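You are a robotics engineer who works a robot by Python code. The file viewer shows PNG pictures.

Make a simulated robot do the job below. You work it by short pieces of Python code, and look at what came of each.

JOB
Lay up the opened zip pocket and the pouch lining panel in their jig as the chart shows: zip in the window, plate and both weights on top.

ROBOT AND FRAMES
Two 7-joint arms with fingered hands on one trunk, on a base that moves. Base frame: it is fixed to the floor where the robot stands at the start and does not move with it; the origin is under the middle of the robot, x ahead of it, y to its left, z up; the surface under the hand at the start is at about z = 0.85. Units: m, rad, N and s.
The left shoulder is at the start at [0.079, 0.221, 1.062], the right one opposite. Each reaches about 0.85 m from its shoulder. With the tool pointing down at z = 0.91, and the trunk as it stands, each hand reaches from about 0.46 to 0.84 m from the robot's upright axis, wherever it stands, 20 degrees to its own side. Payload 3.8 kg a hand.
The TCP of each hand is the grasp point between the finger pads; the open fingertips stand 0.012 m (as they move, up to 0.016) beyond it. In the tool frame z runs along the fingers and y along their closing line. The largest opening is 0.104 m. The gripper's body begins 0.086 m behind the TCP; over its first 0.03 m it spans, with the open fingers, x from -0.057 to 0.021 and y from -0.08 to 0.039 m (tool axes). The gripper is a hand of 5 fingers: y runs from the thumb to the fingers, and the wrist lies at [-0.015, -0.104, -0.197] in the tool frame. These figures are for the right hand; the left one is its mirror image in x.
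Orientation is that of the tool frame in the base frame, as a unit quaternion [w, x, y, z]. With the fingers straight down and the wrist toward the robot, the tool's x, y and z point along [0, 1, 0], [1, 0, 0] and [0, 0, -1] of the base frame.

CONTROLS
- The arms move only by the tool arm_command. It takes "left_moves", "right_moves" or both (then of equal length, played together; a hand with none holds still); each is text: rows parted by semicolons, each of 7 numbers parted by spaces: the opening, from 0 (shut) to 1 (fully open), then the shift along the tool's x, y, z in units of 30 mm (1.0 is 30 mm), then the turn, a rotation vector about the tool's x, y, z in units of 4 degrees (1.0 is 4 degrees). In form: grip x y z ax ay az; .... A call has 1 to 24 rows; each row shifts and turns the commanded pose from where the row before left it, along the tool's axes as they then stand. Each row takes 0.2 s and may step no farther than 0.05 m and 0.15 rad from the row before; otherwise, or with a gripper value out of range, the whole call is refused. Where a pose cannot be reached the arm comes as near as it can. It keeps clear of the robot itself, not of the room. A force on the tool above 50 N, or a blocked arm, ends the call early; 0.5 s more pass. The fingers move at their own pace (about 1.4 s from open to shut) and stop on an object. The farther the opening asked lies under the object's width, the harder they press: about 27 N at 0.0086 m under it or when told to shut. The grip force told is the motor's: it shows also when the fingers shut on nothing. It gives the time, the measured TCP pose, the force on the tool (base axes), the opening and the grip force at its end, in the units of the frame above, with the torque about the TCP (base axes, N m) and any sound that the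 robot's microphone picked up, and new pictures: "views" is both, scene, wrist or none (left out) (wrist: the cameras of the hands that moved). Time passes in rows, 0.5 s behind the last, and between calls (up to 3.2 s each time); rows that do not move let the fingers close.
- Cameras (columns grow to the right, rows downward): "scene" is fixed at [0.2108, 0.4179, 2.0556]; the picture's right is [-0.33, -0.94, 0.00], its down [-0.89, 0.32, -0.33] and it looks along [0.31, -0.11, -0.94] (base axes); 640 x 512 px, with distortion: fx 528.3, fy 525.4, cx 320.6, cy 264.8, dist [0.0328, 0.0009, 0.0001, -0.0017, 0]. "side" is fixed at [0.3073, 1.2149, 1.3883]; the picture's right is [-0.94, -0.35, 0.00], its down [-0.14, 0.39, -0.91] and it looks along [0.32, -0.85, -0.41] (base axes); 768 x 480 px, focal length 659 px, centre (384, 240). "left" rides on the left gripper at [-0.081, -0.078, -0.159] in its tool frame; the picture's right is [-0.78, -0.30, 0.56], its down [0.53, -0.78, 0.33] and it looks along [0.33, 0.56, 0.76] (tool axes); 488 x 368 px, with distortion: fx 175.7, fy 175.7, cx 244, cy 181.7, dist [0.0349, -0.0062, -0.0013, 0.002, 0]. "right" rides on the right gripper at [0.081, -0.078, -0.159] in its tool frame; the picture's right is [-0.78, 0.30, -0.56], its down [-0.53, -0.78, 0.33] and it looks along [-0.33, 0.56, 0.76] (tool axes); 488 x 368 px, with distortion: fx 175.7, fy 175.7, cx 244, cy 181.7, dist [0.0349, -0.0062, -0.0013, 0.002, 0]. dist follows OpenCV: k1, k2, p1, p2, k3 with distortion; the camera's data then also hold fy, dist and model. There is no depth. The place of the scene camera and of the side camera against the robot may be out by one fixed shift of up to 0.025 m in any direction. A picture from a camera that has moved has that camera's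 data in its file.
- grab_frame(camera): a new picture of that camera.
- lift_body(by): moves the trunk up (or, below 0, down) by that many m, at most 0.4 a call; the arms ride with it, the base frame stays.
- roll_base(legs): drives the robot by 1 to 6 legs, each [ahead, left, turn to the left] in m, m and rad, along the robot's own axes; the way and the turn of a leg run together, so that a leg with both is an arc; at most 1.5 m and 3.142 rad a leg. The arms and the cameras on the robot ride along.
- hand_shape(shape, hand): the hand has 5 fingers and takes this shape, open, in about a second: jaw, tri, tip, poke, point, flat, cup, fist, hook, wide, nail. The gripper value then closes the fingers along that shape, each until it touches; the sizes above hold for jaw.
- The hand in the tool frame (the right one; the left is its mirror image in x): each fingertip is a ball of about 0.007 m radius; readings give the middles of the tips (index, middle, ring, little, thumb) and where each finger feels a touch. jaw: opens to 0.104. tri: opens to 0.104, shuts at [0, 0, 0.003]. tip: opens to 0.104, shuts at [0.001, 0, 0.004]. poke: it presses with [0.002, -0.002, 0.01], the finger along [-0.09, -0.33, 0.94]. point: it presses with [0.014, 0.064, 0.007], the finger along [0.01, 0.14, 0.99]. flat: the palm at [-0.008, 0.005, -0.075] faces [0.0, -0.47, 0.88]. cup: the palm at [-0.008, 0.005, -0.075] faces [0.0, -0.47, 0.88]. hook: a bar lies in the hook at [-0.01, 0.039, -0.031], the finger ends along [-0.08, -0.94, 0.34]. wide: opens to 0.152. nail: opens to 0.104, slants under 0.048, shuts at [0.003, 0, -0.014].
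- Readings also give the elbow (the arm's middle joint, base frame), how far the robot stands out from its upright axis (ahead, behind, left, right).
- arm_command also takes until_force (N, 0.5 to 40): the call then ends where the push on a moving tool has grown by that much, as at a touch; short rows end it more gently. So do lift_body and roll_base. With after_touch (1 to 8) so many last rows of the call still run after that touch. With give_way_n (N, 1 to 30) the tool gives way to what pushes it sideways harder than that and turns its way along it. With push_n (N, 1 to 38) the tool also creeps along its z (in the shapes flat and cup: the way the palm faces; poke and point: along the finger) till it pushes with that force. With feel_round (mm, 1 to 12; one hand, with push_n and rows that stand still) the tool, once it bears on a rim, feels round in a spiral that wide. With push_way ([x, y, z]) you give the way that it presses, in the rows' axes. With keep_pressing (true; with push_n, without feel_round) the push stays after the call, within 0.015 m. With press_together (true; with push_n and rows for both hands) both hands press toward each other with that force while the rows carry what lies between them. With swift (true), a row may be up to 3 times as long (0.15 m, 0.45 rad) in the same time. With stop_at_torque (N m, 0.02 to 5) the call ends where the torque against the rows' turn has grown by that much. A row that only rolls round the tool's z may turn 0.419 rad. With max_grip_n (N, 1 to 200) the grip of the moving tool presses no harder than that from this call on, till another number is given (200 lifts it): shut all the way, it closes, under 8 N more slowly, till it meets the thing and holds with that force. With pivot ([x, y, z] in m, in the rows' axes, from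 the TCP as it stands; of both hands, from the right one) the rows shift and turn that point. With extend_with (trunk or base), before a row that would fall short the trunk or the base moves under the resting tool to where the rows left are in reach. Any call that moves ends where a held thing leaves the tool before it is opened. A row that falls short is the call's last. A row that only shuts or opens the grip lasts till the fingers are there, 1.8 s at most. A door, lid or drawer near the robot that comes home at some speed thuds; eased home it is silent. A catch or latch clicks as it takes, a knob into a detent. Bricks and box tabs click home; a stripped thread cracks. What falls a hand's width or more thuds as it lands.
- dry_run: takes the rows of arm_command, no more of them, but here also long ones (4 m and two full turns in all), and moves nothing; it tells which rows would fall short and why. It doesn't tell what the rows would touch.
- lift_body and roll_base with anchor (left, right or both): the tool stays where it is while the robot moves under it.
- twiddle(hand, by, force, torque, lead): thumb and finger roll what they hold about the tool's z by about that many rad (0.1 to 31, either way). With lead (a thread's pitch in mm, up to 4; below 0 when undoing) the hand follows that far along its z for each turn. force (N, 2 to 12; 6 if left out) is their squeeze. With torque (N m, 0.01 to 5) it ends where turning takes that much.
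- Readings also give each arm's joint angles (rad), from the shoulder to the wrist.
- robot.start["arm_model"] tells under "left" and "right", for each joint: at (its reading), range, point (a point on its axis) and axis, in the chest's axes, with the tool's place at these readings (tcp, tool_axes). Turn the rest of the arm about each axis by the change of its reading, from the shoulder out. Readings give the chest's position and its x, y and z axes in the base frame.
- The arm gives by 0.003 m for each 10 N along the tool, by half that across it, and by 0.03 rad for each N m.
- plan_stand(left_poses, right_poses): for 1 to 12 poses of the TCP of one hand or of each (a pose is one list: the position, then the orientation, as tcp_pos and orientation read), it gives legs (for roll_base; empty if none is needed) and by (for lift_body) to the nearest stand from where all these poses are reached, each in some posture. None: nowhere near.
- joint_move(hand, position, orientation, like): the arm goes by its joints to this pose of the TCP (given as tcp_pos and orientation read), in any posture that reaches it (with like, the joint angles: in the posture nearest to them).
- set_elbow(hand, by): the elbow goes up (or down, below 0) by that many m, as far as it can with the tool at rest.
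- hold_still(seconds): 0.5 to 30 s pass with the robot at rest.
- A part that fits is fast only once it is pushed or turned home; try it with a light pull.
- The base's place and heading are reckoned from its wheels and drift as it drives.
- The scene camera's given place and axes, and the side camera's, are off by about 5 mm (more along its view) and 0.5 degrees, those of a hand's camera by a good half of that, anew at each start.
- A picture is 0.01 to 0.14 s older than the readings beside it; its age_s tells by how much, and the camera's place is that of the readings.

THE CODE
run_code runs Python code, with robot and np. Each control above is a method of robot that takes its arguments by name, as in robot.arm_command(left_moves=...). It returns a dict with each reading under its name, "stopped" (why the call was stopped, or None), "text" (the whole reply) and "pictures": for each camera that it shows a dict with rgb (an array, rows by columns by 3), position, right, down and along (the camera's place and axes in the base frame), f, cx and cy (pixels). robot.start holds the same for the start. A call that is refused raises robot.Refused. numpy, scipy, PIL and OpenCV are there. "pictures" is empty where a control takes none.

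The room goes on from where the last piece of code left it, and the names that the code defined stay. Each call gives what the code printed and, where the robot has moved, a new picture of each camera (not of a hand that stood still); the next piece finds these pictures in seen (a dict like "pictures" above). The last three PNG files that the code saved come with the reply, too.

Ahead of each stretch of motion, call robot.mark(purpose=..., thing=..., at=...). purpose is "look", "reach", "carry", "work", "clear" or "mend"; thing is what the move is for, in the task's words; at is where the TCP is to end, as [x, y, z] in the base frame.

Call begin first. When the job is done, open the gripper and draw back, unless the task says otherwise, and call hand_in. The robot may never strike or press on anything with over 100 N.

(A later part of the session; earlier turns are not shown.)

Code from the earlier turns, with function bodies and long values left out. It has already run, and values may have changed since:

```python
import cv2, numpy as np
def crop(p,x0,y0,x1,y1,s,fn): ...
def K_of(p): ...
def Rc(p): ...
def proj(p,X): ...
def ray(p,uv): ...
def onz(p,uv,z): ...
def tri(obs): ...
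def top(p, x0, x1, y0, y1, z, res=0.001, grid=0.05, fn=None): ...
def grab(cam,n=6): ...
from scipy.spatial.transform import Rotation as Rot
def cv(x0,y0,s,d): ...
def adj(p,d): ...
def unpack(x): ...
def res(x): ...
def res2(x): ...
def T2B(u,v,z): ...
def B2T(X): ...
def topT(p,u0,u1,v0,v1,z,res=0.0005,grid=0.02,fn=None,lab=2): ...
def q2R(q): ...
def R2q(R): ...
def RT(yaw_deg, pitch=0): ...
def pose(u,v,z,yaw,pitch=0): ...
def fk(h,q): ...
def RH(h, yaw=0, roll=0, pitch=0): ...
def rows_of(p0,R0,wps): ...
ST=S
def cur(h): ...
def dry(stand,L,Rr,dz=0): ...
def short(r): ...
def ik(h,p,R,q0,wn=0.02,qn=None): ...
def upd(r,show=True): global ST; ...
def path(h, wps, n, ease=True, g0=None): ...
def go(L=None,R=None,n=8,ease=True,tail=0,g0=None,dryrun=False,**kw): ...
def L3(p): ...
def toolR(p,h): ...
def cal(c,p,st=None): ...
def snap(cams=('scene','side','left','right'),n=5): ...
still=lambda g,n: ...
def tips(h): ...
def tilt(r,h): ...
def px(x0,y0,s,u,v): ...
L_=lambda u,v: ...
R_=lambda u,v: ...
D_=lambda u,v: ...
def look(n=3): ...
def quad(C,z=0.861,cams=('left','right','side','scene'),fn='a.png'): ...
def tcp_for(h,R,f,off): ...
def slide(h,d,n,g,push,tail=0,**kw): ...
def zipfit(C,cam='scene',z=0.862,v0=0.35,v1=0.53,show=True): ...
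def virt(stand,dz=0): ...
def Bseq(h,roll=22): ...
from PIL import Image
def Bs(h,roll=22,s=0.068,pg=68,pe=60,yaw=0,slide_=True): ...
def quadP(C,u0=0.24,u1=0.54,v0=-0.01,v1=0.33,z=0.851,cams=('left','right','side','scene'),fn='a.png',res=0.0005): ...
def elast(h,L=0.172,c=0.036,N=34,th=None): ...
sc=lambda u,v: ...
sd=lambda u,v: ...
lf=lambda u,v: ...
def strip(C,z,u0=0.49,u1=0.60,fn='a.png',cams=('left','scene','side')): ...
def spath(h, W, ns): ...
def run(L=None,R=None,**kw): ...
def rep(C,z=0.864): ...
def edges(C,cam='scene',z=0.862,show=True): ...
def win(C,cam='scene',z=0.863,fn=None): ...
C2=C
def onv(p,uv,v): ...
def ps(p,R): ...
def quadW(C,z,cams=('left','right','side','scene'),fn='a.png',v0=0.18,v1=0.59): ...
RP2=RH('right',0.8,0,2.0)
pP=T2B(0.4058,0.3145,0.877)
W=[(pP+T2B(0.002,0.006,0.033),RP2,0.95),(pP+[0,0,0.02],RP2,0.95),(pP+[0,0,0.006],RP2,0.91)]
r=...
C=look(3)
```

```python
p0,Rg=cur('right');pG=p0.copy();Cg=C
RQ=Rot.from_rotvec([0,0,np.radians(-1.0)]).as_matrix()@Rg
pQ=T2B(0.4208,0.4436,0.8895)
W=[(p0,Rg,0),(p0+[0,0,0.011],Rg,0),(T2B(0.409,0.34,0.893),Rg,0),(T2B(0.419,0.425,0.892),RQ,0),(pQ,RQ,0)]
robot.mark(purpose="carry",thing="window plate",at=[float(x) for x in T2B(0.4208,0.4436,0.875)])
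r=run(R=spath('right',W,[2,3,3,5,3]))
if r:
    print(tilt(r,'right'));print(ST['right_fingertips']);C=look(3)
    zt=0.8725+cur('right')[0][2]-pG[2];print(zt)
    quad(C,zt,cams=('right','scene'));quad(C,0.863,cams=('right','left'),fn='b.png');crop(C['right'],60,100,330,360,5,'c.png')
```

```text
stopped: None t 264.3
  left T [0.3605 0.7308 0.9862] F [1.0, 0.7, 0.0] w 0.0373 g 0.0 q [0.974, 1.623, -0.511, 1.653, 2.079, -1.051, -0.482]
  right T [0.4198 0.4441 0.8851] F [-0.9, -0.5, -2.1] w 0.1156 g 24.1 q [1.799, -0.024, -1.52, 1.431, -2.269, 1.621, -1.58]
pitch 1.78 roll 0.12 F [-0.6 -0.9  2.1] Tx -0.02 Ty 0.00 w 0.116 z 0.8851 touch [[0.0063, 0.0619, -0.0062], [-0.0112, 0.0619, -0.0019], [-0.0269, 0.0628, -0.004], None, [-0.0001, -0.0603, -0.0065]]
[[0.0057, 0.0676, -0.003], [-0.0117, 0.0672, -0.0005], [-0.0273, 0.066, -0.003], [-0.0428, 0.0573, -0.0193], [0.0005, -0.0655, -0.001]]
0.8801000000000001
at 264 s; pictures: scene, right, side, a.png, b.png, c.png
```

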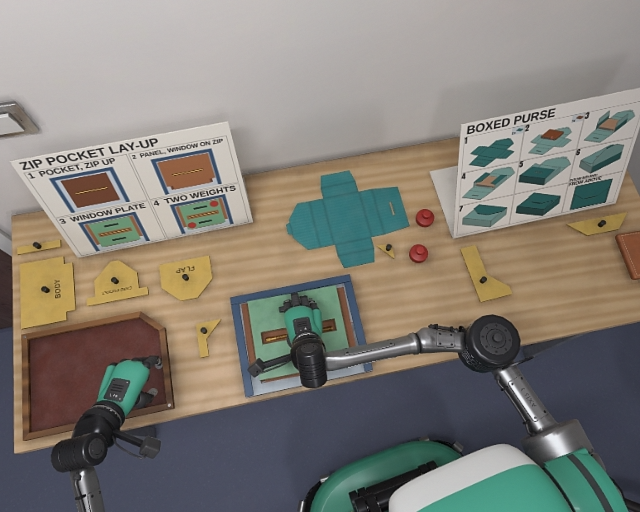

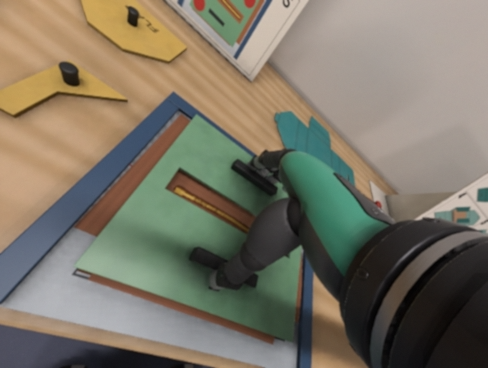

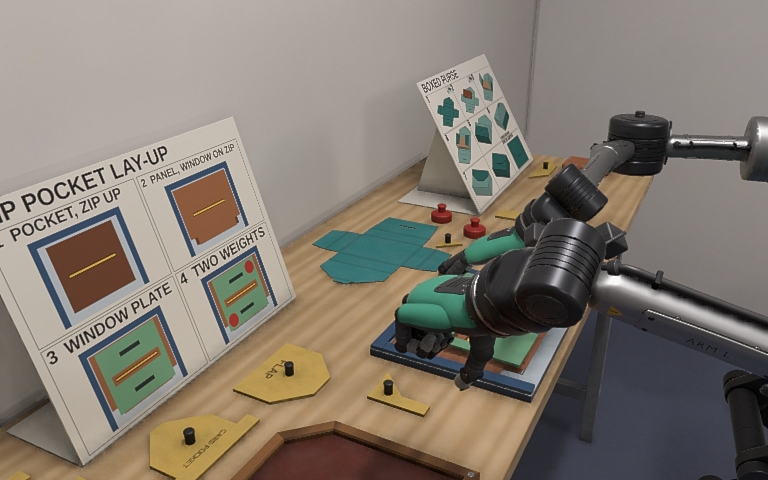

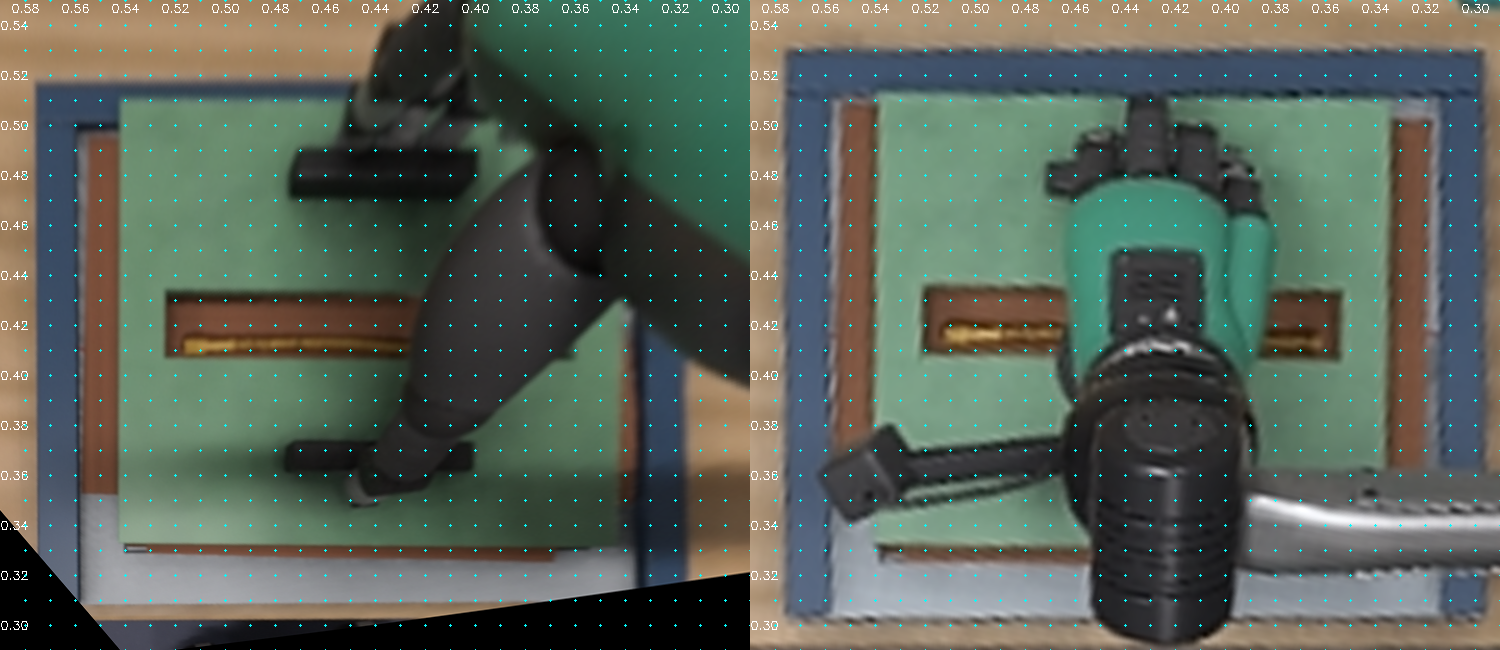

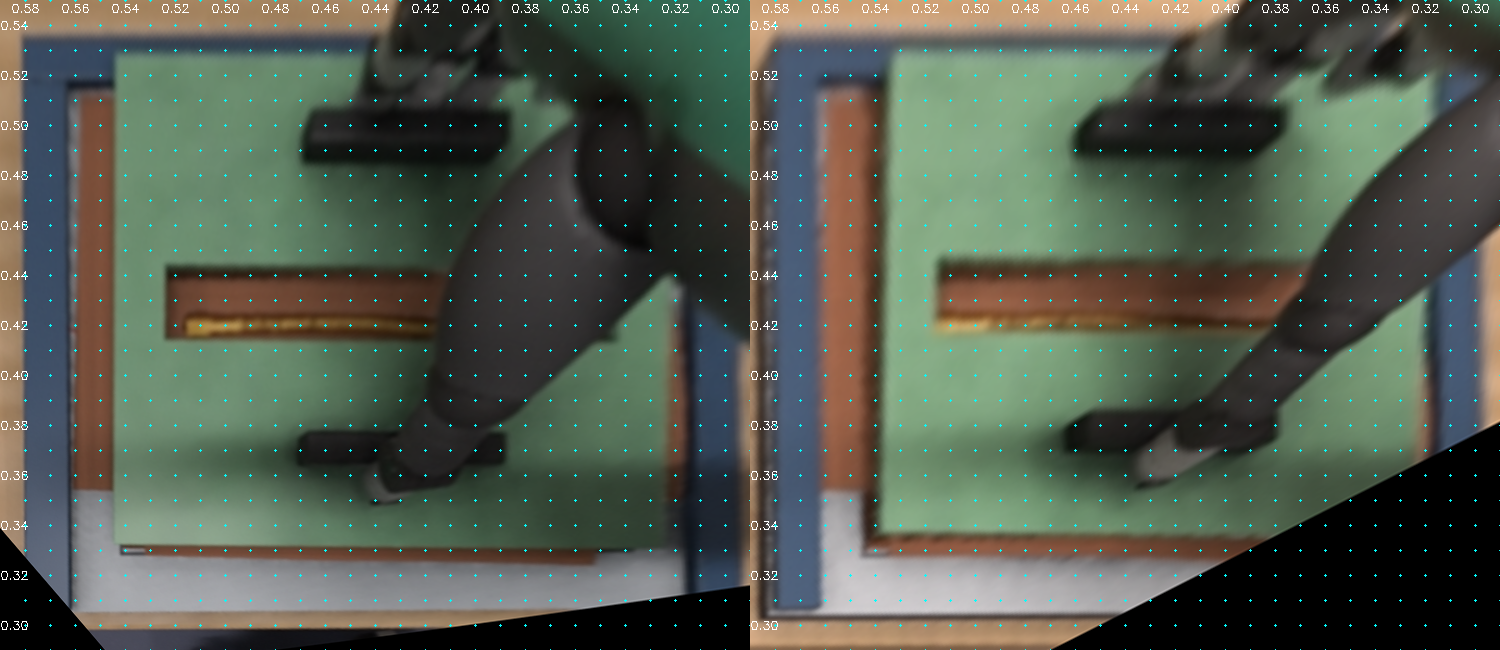

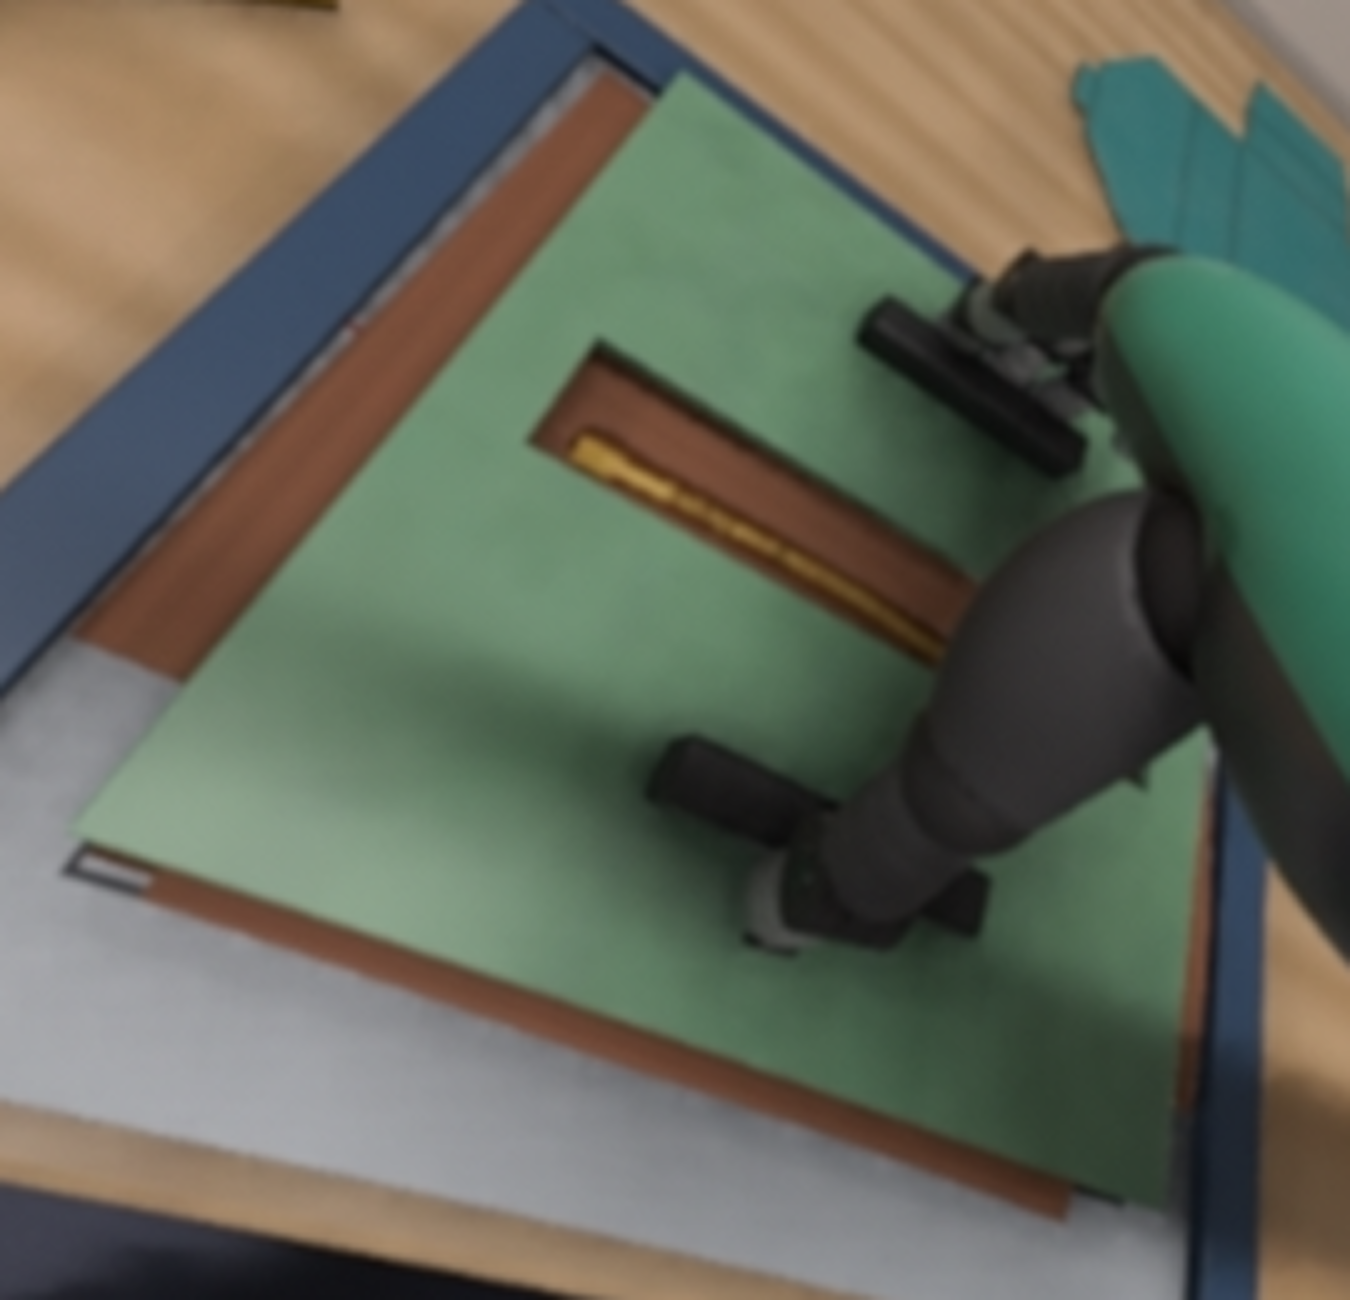

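```python
p,R=cur('right')
W=[(p+T2B(-0.002,-0.0008,-0.003),R,0),(p+T2B(-0.002,-0.0008,-0.02),R,0)]
r=run(R=spath('right',W,[2,8]),until_force=7)
if r:
    print(tilt(r,'right'));print(ST['right_fingertips']);C=look(3)
    quad(C,0.867,cams=('right','scene'));crop(C['left'],290,20,488,210,6,'b.png')
```

```text
stopped: stopped in row 9 (right hand): the force on the tool changed by as much as was asked; the commanded pose now lies on the row's line, as far along as the tool got t 266.6
  left T [0.3602 0.7305 0.9863] F [-0.5, -0.1, 0.0] w 0.0373 g 0.0 q [0.974, 1.623, -0.511, 1.653, 2.079, -1.051, -0.482]
  right T [0.4187 0.4422 0.8755] F [-0.1, 0.0, -0.1] w 0.1152 g 24.2 q [1.784, -0.016, -1.534, 1.445, -2.274, 1.609, -1.566]
pitch 1.62 roll 0.11 F [-0.  -0.1  0.1] Tx 0.24 Ty 0.04 w 0.115 z 0.8755 touch [[0.0059, 0.0626, -0.0056], [-0.0109, 0.0603, -0.0004], [-0.0276, 0.0616, -0.0036], None, [-0.0006, -0.0599, -0.0066]]
[[0.0059, 0.0669, -0.0007], [-0.0106, 0.0658, 0.0008], [-0.0269, 0.0652, -0.0024], [-0.0428, 0.0573, -0.0193], [0.0002, -0.0666, -0.0017]]
at 267 s; pictures: scene, right, side, a.png, b.png
```

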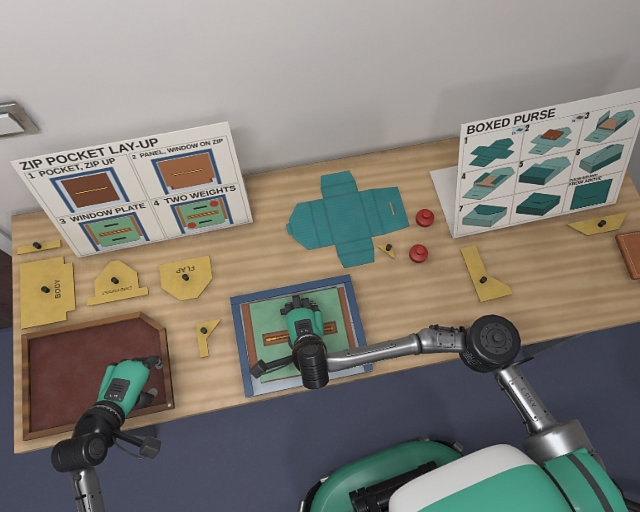

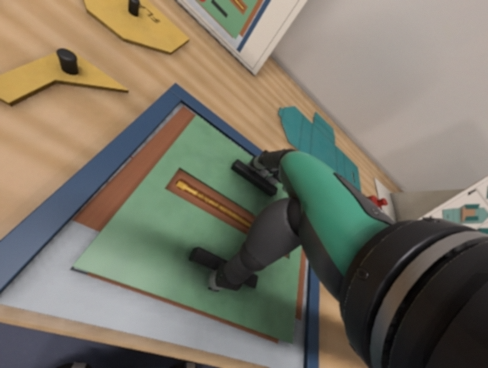

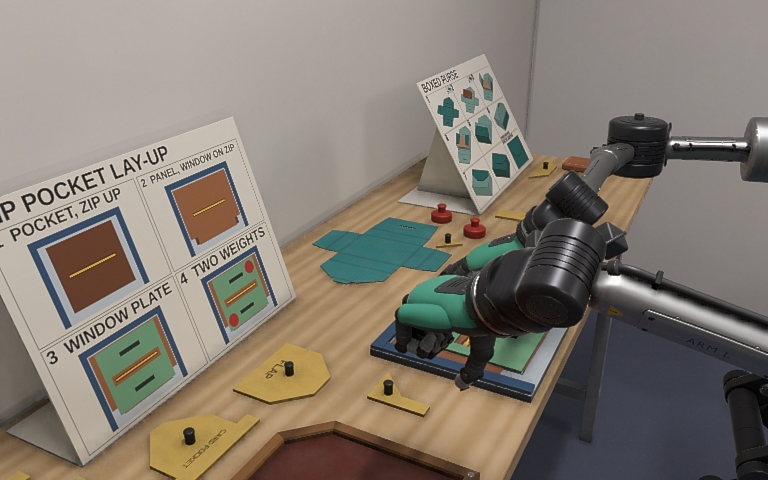

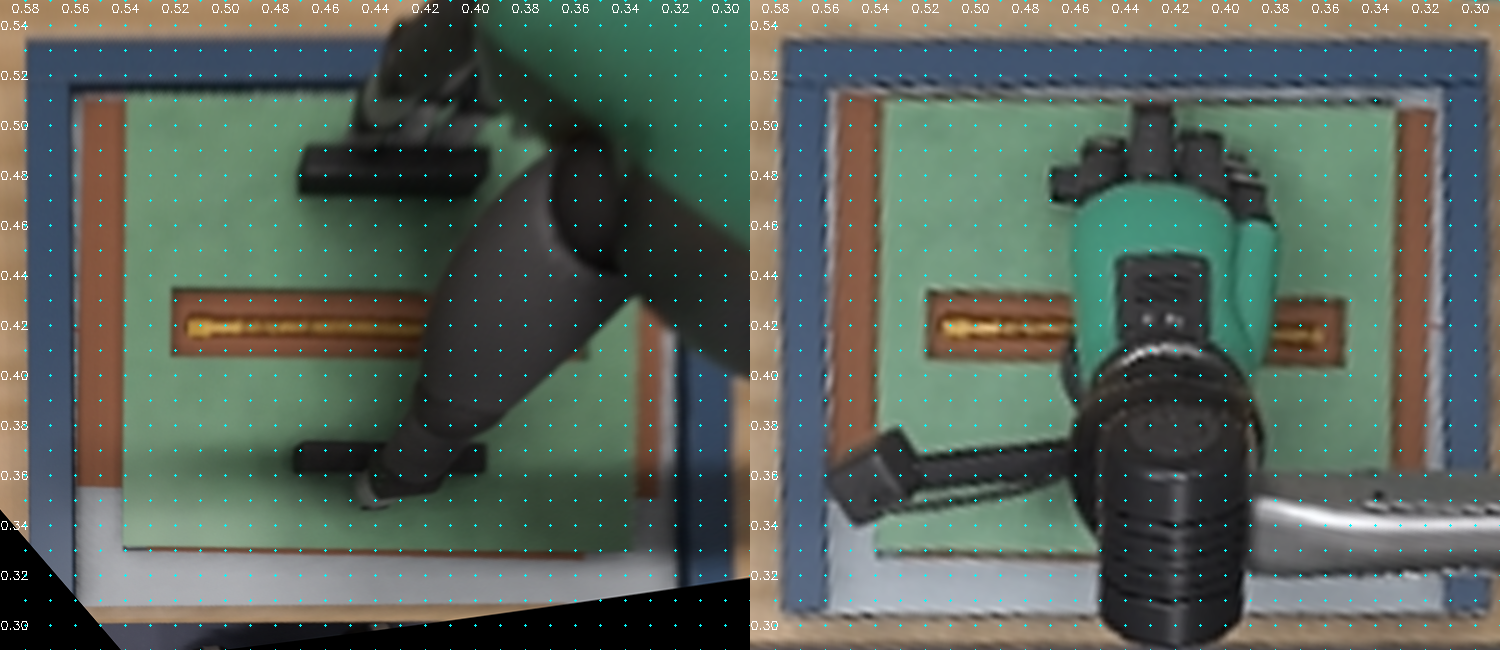

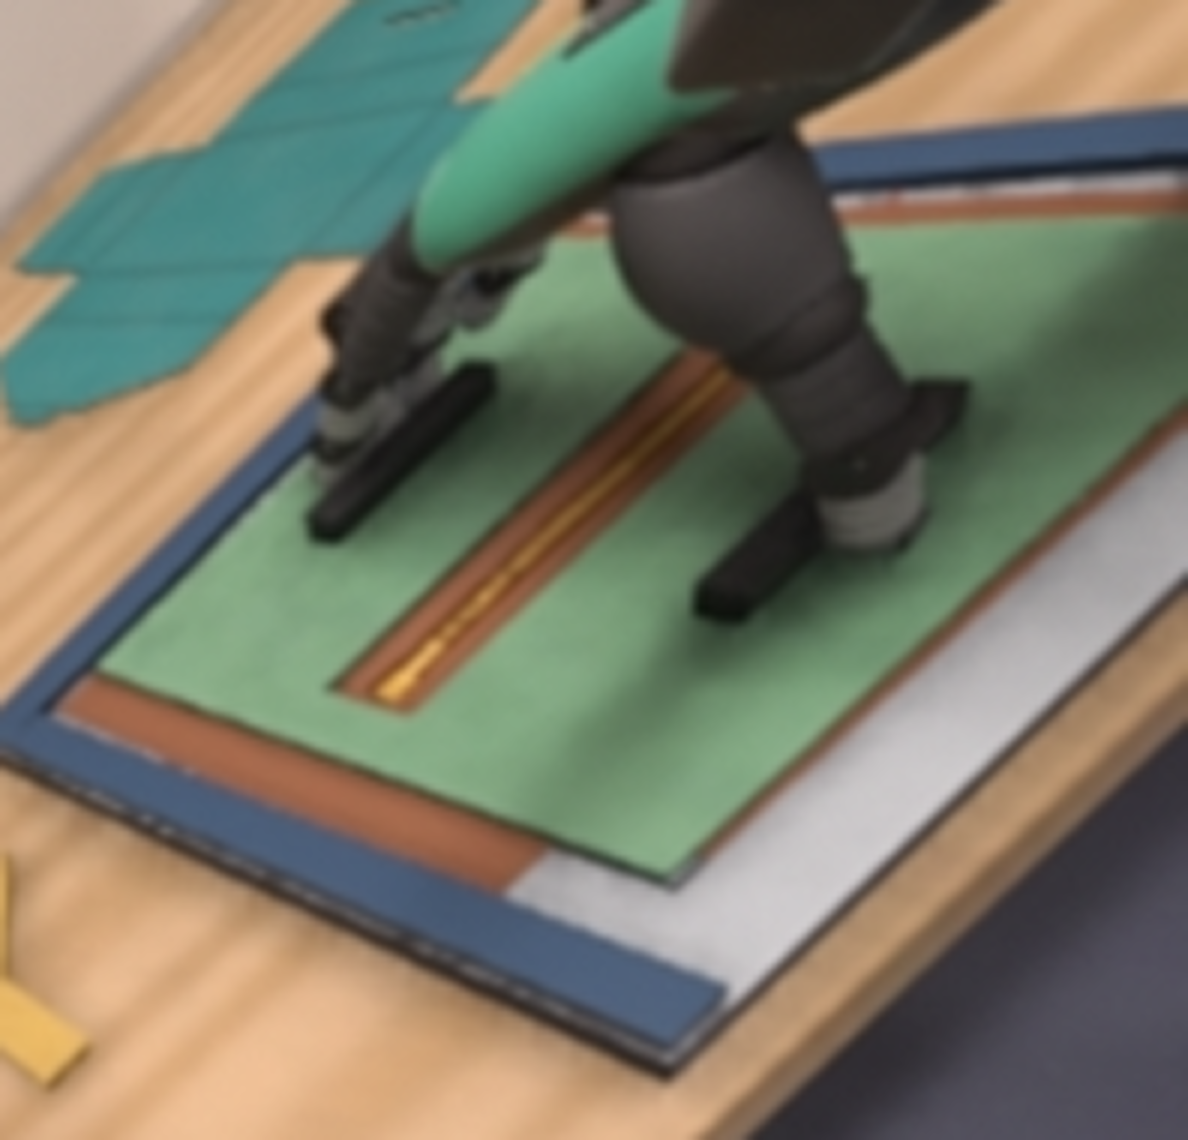

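```python
p,R=cur('right');R1=R@Rot.from_rotvec([np.radians(1.1),0,0]).as_matrix();p1=p+[0,0,-0.0014]
robot.mark(purpose="clear",thing="window plate",at=[float(x) for x in p+[0,0,0.045]])
r=run(R=[((p+p1)/2,R@Rot.from_rotvec([np.radians(0.55),0,0]).as_matrix(),0),(p1,R1,0),(p1,R1,0.93)])
print(tilt(r,'right'))
if r and r['right_gripper_width']>0.132:
    RW1=RH('right',15,0,2);pW1=T2B(0.558,0.1235,0.878)
    robot.mark(purpose="reach",thing="first weight",at=[float(x) for x in pW1])
    p,R=cur('right')
    W=[(p+[0,0,0.03],R,0.93),(T2B(0.45,0.37,0.94),RH('right',5,0,2),0.8),(T2B(0.54,0.16,0.945),RW1,0.68),(pW1+[0,0,0.055],RW1,0.68)]
    r=run(R=spath('right',W,[3,3,7,3]))
    if r:
        upd(robot.hand_shape(shape='tri',hand='right'));print(ST['right_fingertips'])
        C=look(4);quad(C,0.866,cams=('left','scene'));Image.fromarray(np.vstack([win(C),win(C,'left',0.863),win(C2)])).save('b.png')
        Image.fromarray(np.hstack([topT(C['right'],0.51,0.70,0.02,0.21,z,res=0.00028,grid=0.01) for z in (0.865,0.884)])).save('c.png')
```

```text
stopped: None t 268.5
  left T [0.3603 0.7307 0.9864] F [-0.8, -0.3, 0.6] w 0.0373 g 0.1 q [0.974, 1.623, -0.511, 1.653, 2.079, -1.051, -0.482]
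  right T [0.4176 0.4422 0.8719] F [-0.1, 1.1, 0.0] w 0.1411 g 0.1 q [1.784, -0.021, -1.534, 1.433, -2.265, 1.613, -1.574]
pitch 0.91 roll -0.18 F [ 1.1 -0.2 -0. ] Tx -0.03 Ty 0.01 w 0.141 z 0.8719 touch None
stopped: None t 272.3
  left T [0.3601 0.7306 0.9865] F [0.0, -0.8, -0.3] w 0.0373 g 0.0 q [0.97, 1.621, -0.515, 1.653, 2.077, -1.047, -0.483]
  right T [0.5595 0.1204 0.9325] F [-0.4, -1.7, 1.1] w 0.1052 g 0.1 q [1.752, 0.901, -1.333, 1.674, -1.997, 1.218, -2.463]
stopped: None t 273.2
  left T [0.3602 0.7305 0.9864] F [0.8, 0.3, -0.6] w 0.0373 g 0.0 q [0.97, 1.621, -0.515, 1.653, 2.077, -1.047, -0.483]
  right T [0.5596 0.1209 0.9328] F [0.9, 0.4, 0.6] w 0.1022 g 0.1 q [1.752, 0.899, -1.333, 1.674, -1.998, 1.22, -2.461]
[[0.0094, 0.059, 0.0029], [-0.0087, 0.0591, 0.004], [-0.0254, -0.007, -0.0527], [-0.0363, -0.0085, -0.0556], [0.0001, -0.0586, 0.0019]]
at 273 s; pictures: scene, right, side, a.png, b.png, c.png
```

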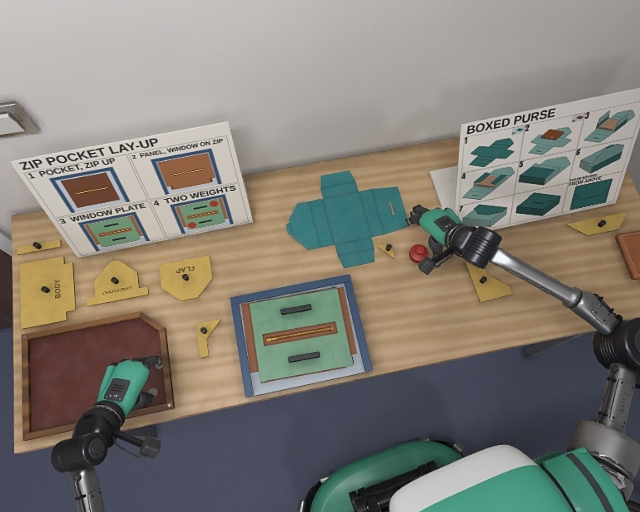

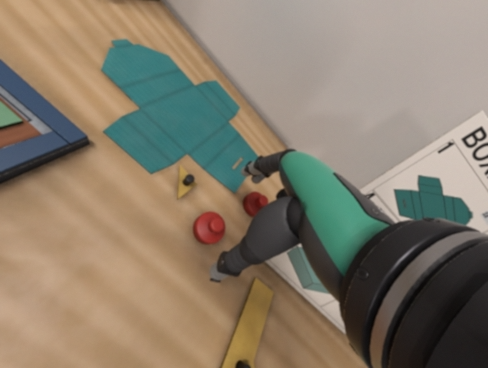

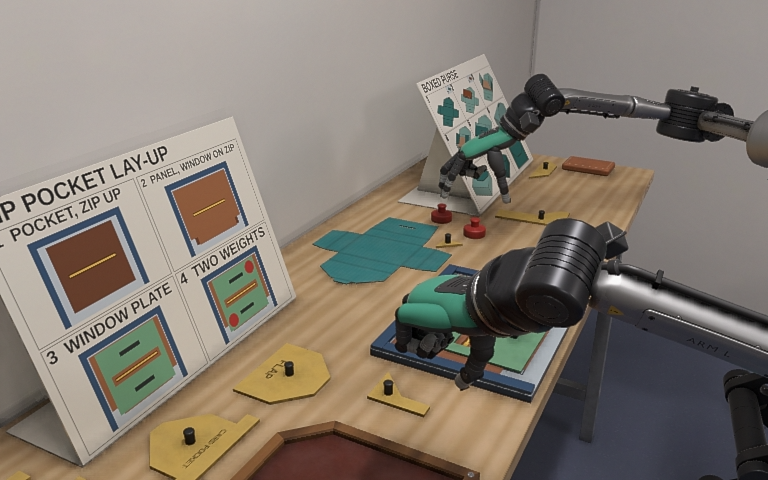

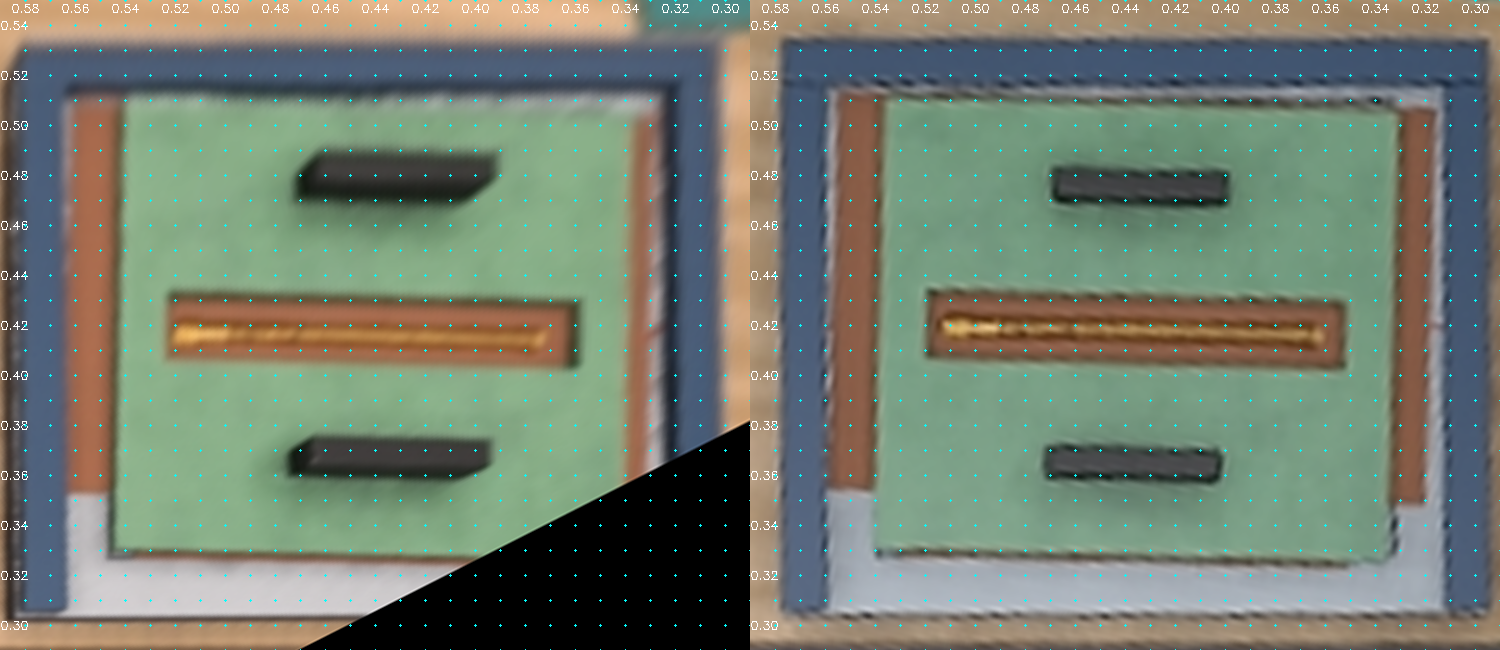

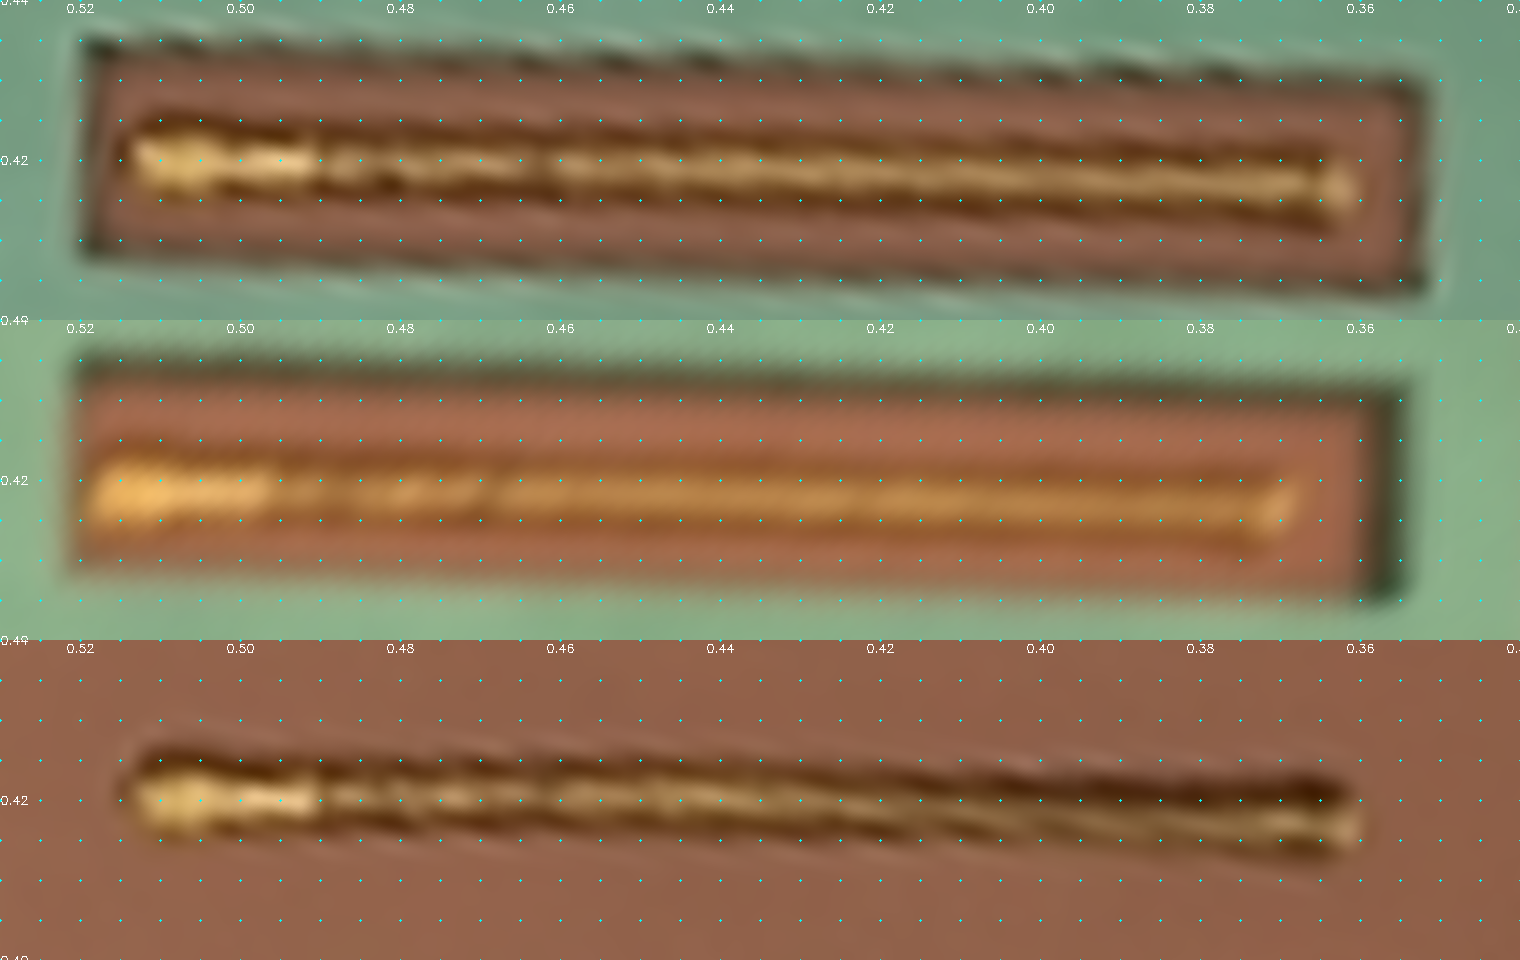

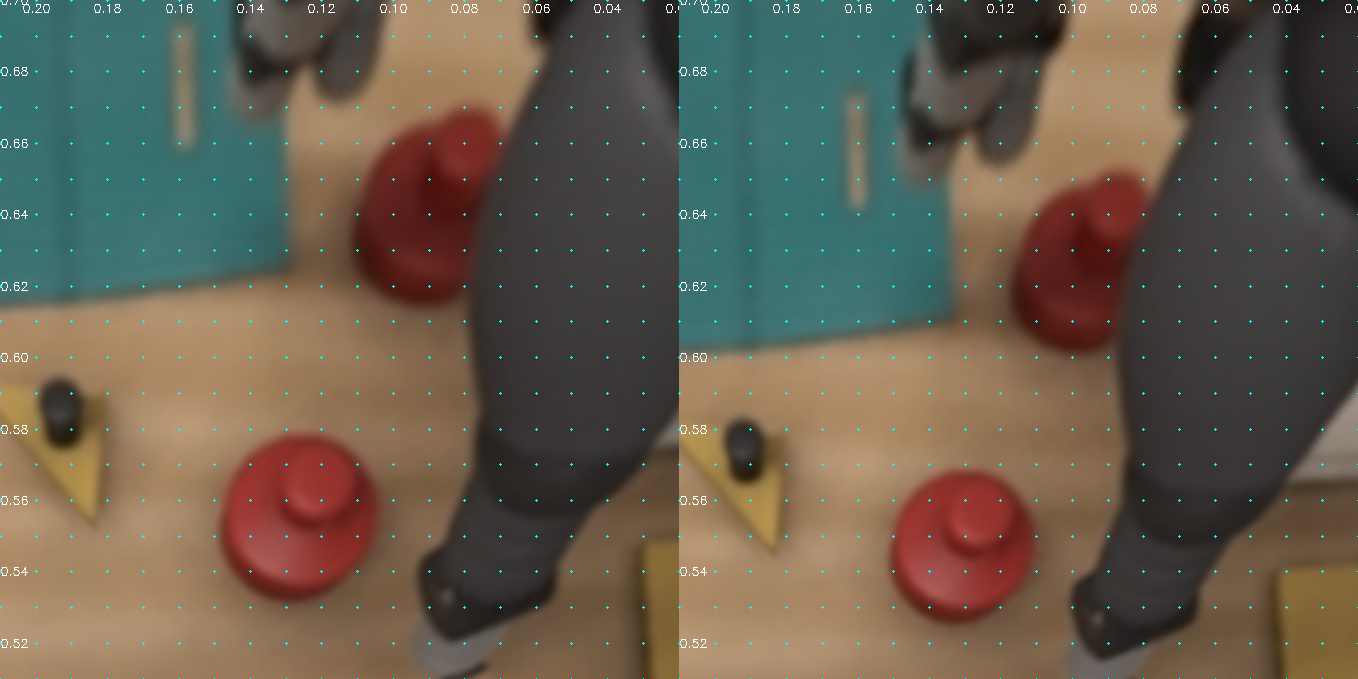

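```python
Hh=cv2.getPerspectiveTransform(np.float32([[360,705],[562,578],[645,818],[458,960]]),np.float32([[0.0895,0.1015],[0.0895,-0.1015],[-0.0895,-0.1015],[-0.0895,0.1015]]))
print(cv2.perspectiveTransform(np.float32([[[546,633],[469,900],[480,690],[537,840]]]),Hh))
Hh=cv2.getPerspectiveTransform(np.float32([[470,652],[790,590],[838,775],[545,835]]),np.float32([[0.0895,0.1015],[0.0895,-0.1015],[-0.0895,-0.1015],[-0.0895,0.1015]]))
print(cv2.perspectiveTransform(np.float32([[[752,628],[577,802]]]),Hh))
pW1=T2B(0.5562,0.1257,0.8765)
robot.mark(purpose="reach",thing="first weight",at=[float(x) for x in pW1])
W=[(pW1+[0,0,0.04],RW1,0.42),(pW1+[0,0,0.012],RW1,0.42),(pW1,RW1,0.42)]
r=run(R=spath('right',W,[3,3,3]))
if r:
    print(tips('right'));C=look(3);crop(C['side'],430,150,530,250,10,'a.png');crop(C['right'],170,120,330,300,6,'b.png')
    Image.fromarray(np.hstack([topT(C['right'],0.51,0.70,0.02,0.21,z,res=0.00028,grid=0.01) for z in (0.864,0.882)])).save('c.png')
```

```text
[[[ 0.06315935 -0.07028411]
  [-0.06014139  0.07497212]
  [ 0.05504358  0.00316337]
  [-0.05439889  0.00122478]]]
[[[ 0.06328297 -0.07176783]
  [-0.0637513   0.07314785]]]
stopped: None t 275.5
  left T [0.3602 0.7306 0.9864] F [0.4, -0.1, -0.1] w 0.0373 g 0.0 q [0.97, 1.621, -0.515, 1.653, 2.077, -1.047, -0.483]
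  right T [0.5562 0.1273 0.8773] F [-0.7, 0.2, 0.9] w 0.0433 g 0.0 q [1.663, 0.906, -1.375, 1.698, -2.086, 1.129, -2.403]
[[0.5823 0.1431 0.8744]
 [0.5855 0.1259 0.874 ]
 [0.5541 0.1    0.9326]
 [0.5549 0.0877 0.9384]
 [0.5271 0.1194 0.873 ]]
at 276 s; pictures: scene, right, side, a.png, b.png, c.png
```

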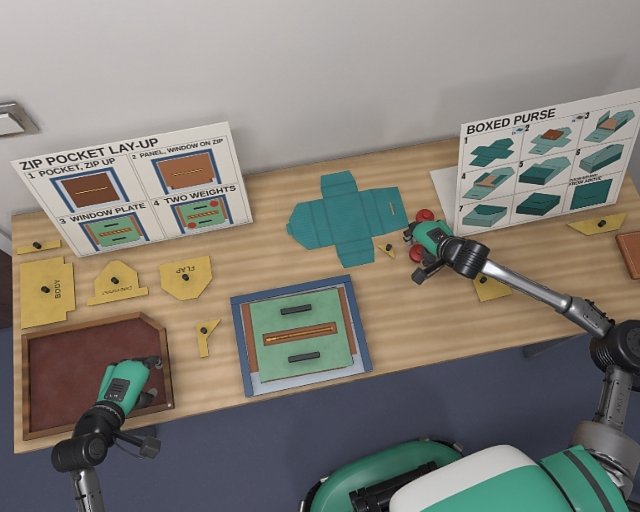

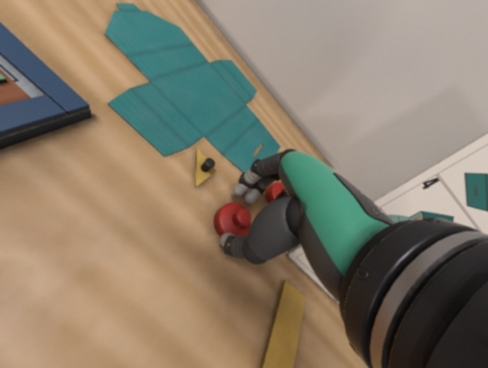

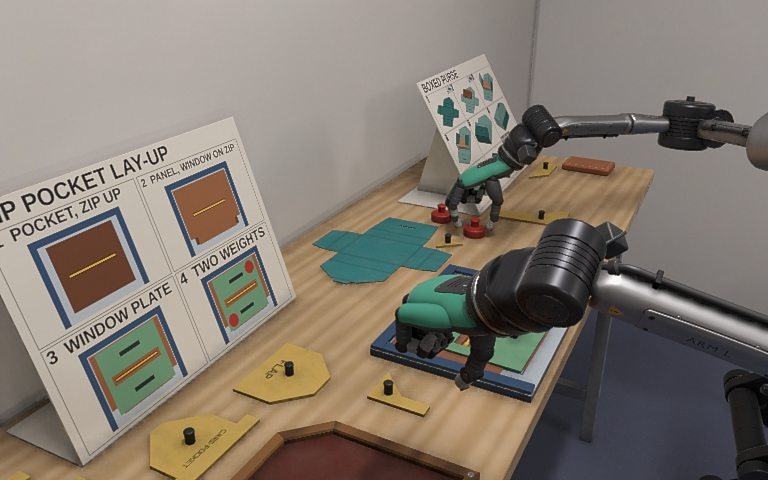

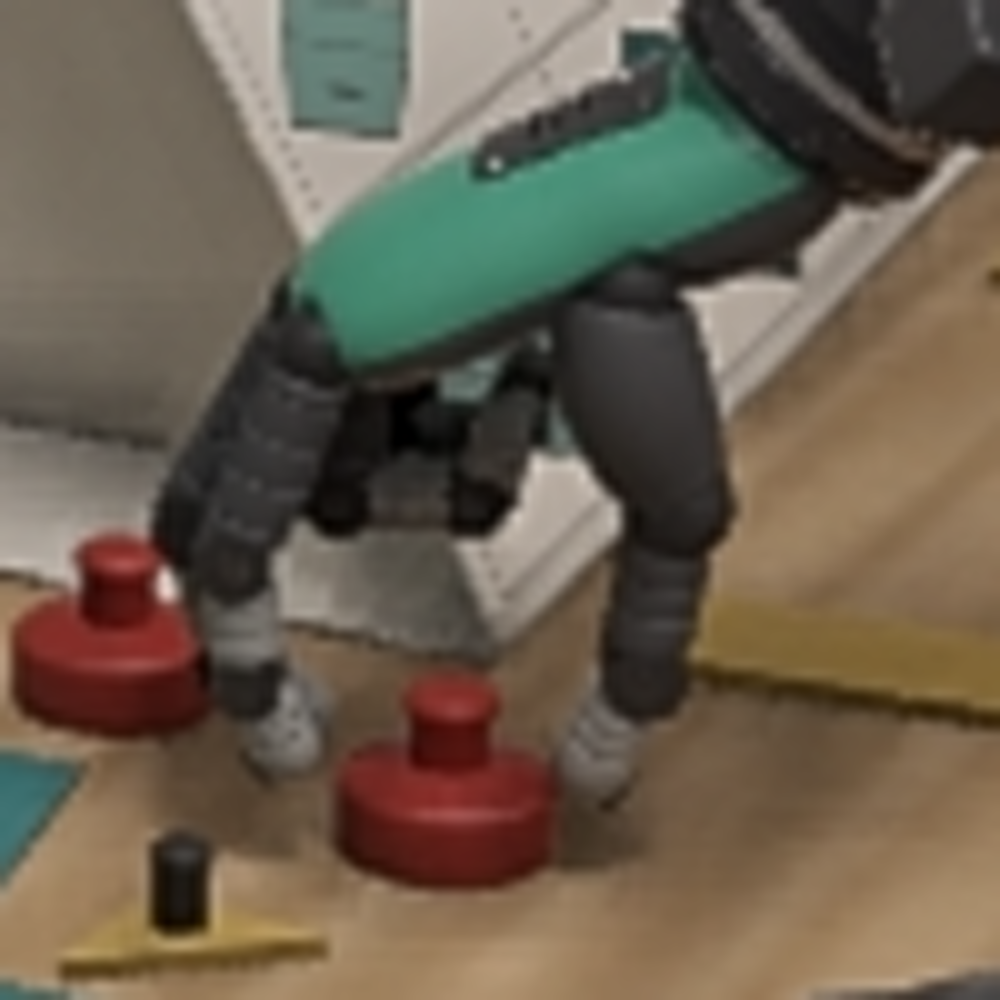

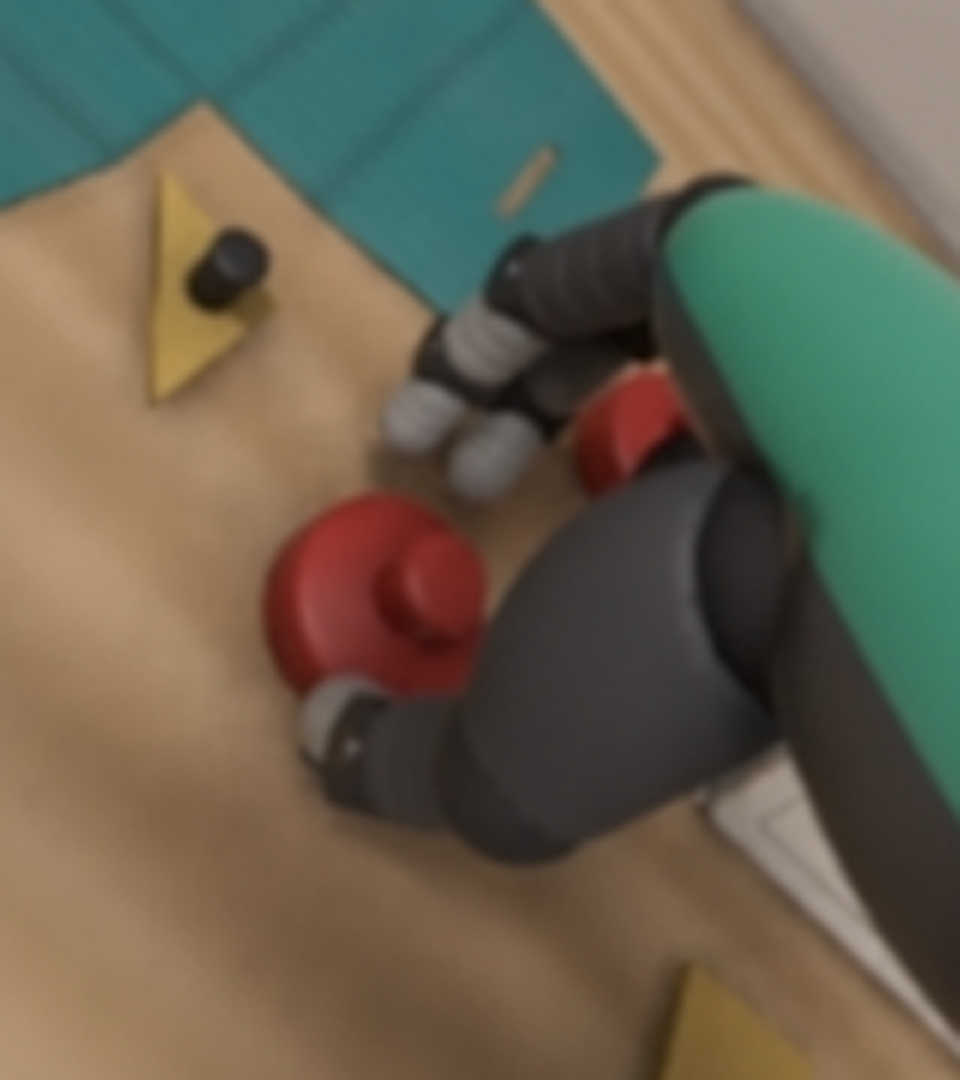

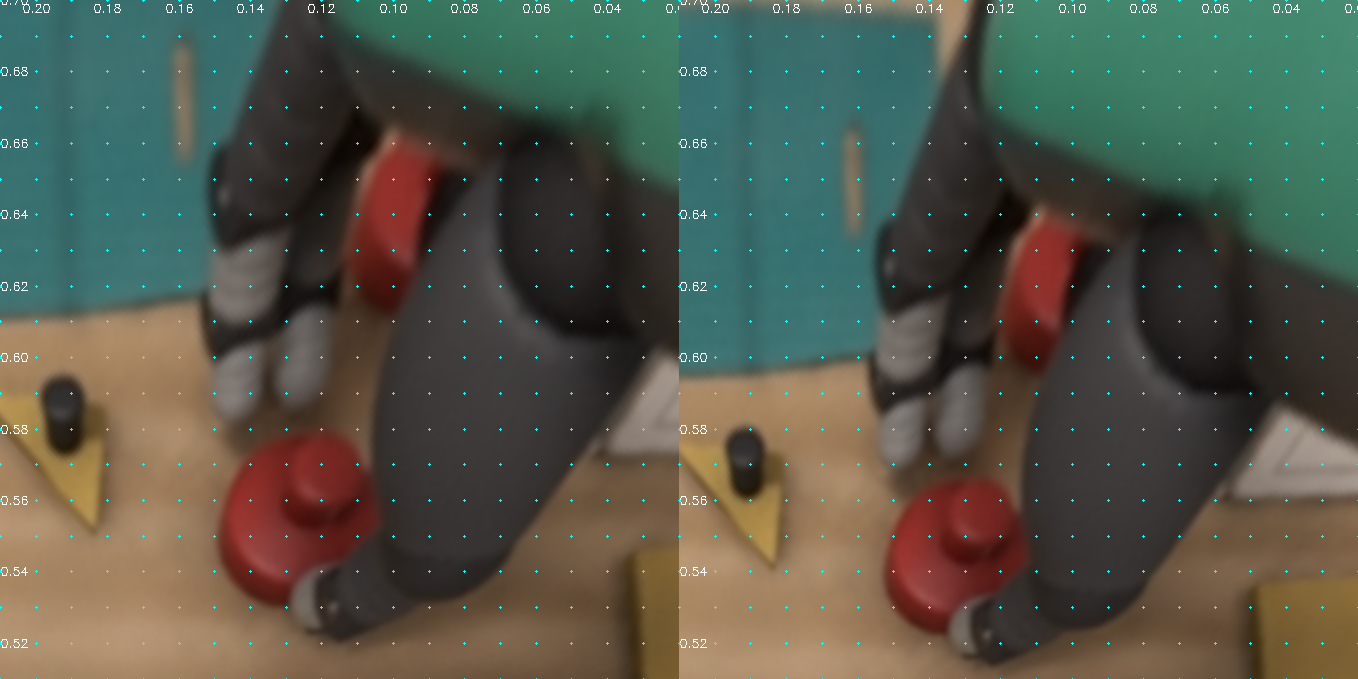

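```python
r=upd(robot.arm_command(right_moves='0.36 -0.05 0 -0.045 0 0 0; 0.0 0 0 0 0 0 0; 0.0 0 0 0 0 0 0',max_grip_n=20))
print(tilt(r,'right'),ST['right_fingertips']);pG,Rg=cur('right')
if 0.006<r['right_gripper_width']<0.025 and r['right_grasp_force']>10:
    robot.mark(purpose="carry",thing="first weight",at=[float(x) for x in T2B(0.3595,0.5128,0.895)])
    r=run(R=spath('right',[(pG+[0,0,0.012],Rg,0),(pG+T2B(-0.01,0.01,0.042),Rg,0)],[2,3]))
    print(tilt(r,'right'),ST['right_fingertips'])
C=look(3);crop(C['side'],430,130,530,250,10,'a.png');crop(C['right'],170,120,330,300,6,'b.png')
```

```text
stopped: None t 277.6
  left T [0.3611 0.7305 0.9861] F [-0.9, -0.2, 0.2] w 0.0373 g 0.0 q [0.97, 1.621, -0.515, 1.653, 2.077, -1.047, -0.483]
  right T [0.5564 0.1276 0.8795] F [0.4, -0.3, 3.3] w 0.0058 g 20.4 q [1.665, 0.908, -1.374, 1.702, -2.086, 1.131, -2.403]
pitch 2.04 roll 0.11 F [-0.3  0.5 -3.3] Tx -0.10 Ty -0.05 w 0.006 z 0.8795 touch [[0.0032, 0.0014, 0.0014], [-0.0064, 0.0093, 0.0089], None, None, [-0.0017, -0.0102, 0.0036]] [[0.0077, 0.0035, 0.0029], [-0.0095, 0.0126, 0.005], [-0.0254, -0.0073, -0.0568], [-0.036, -0.0078, -0.0625], [-0.0002, -0.0155, 0.0037]]
at 278 s; pictures: scene, right, side, a.png, b.png
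```

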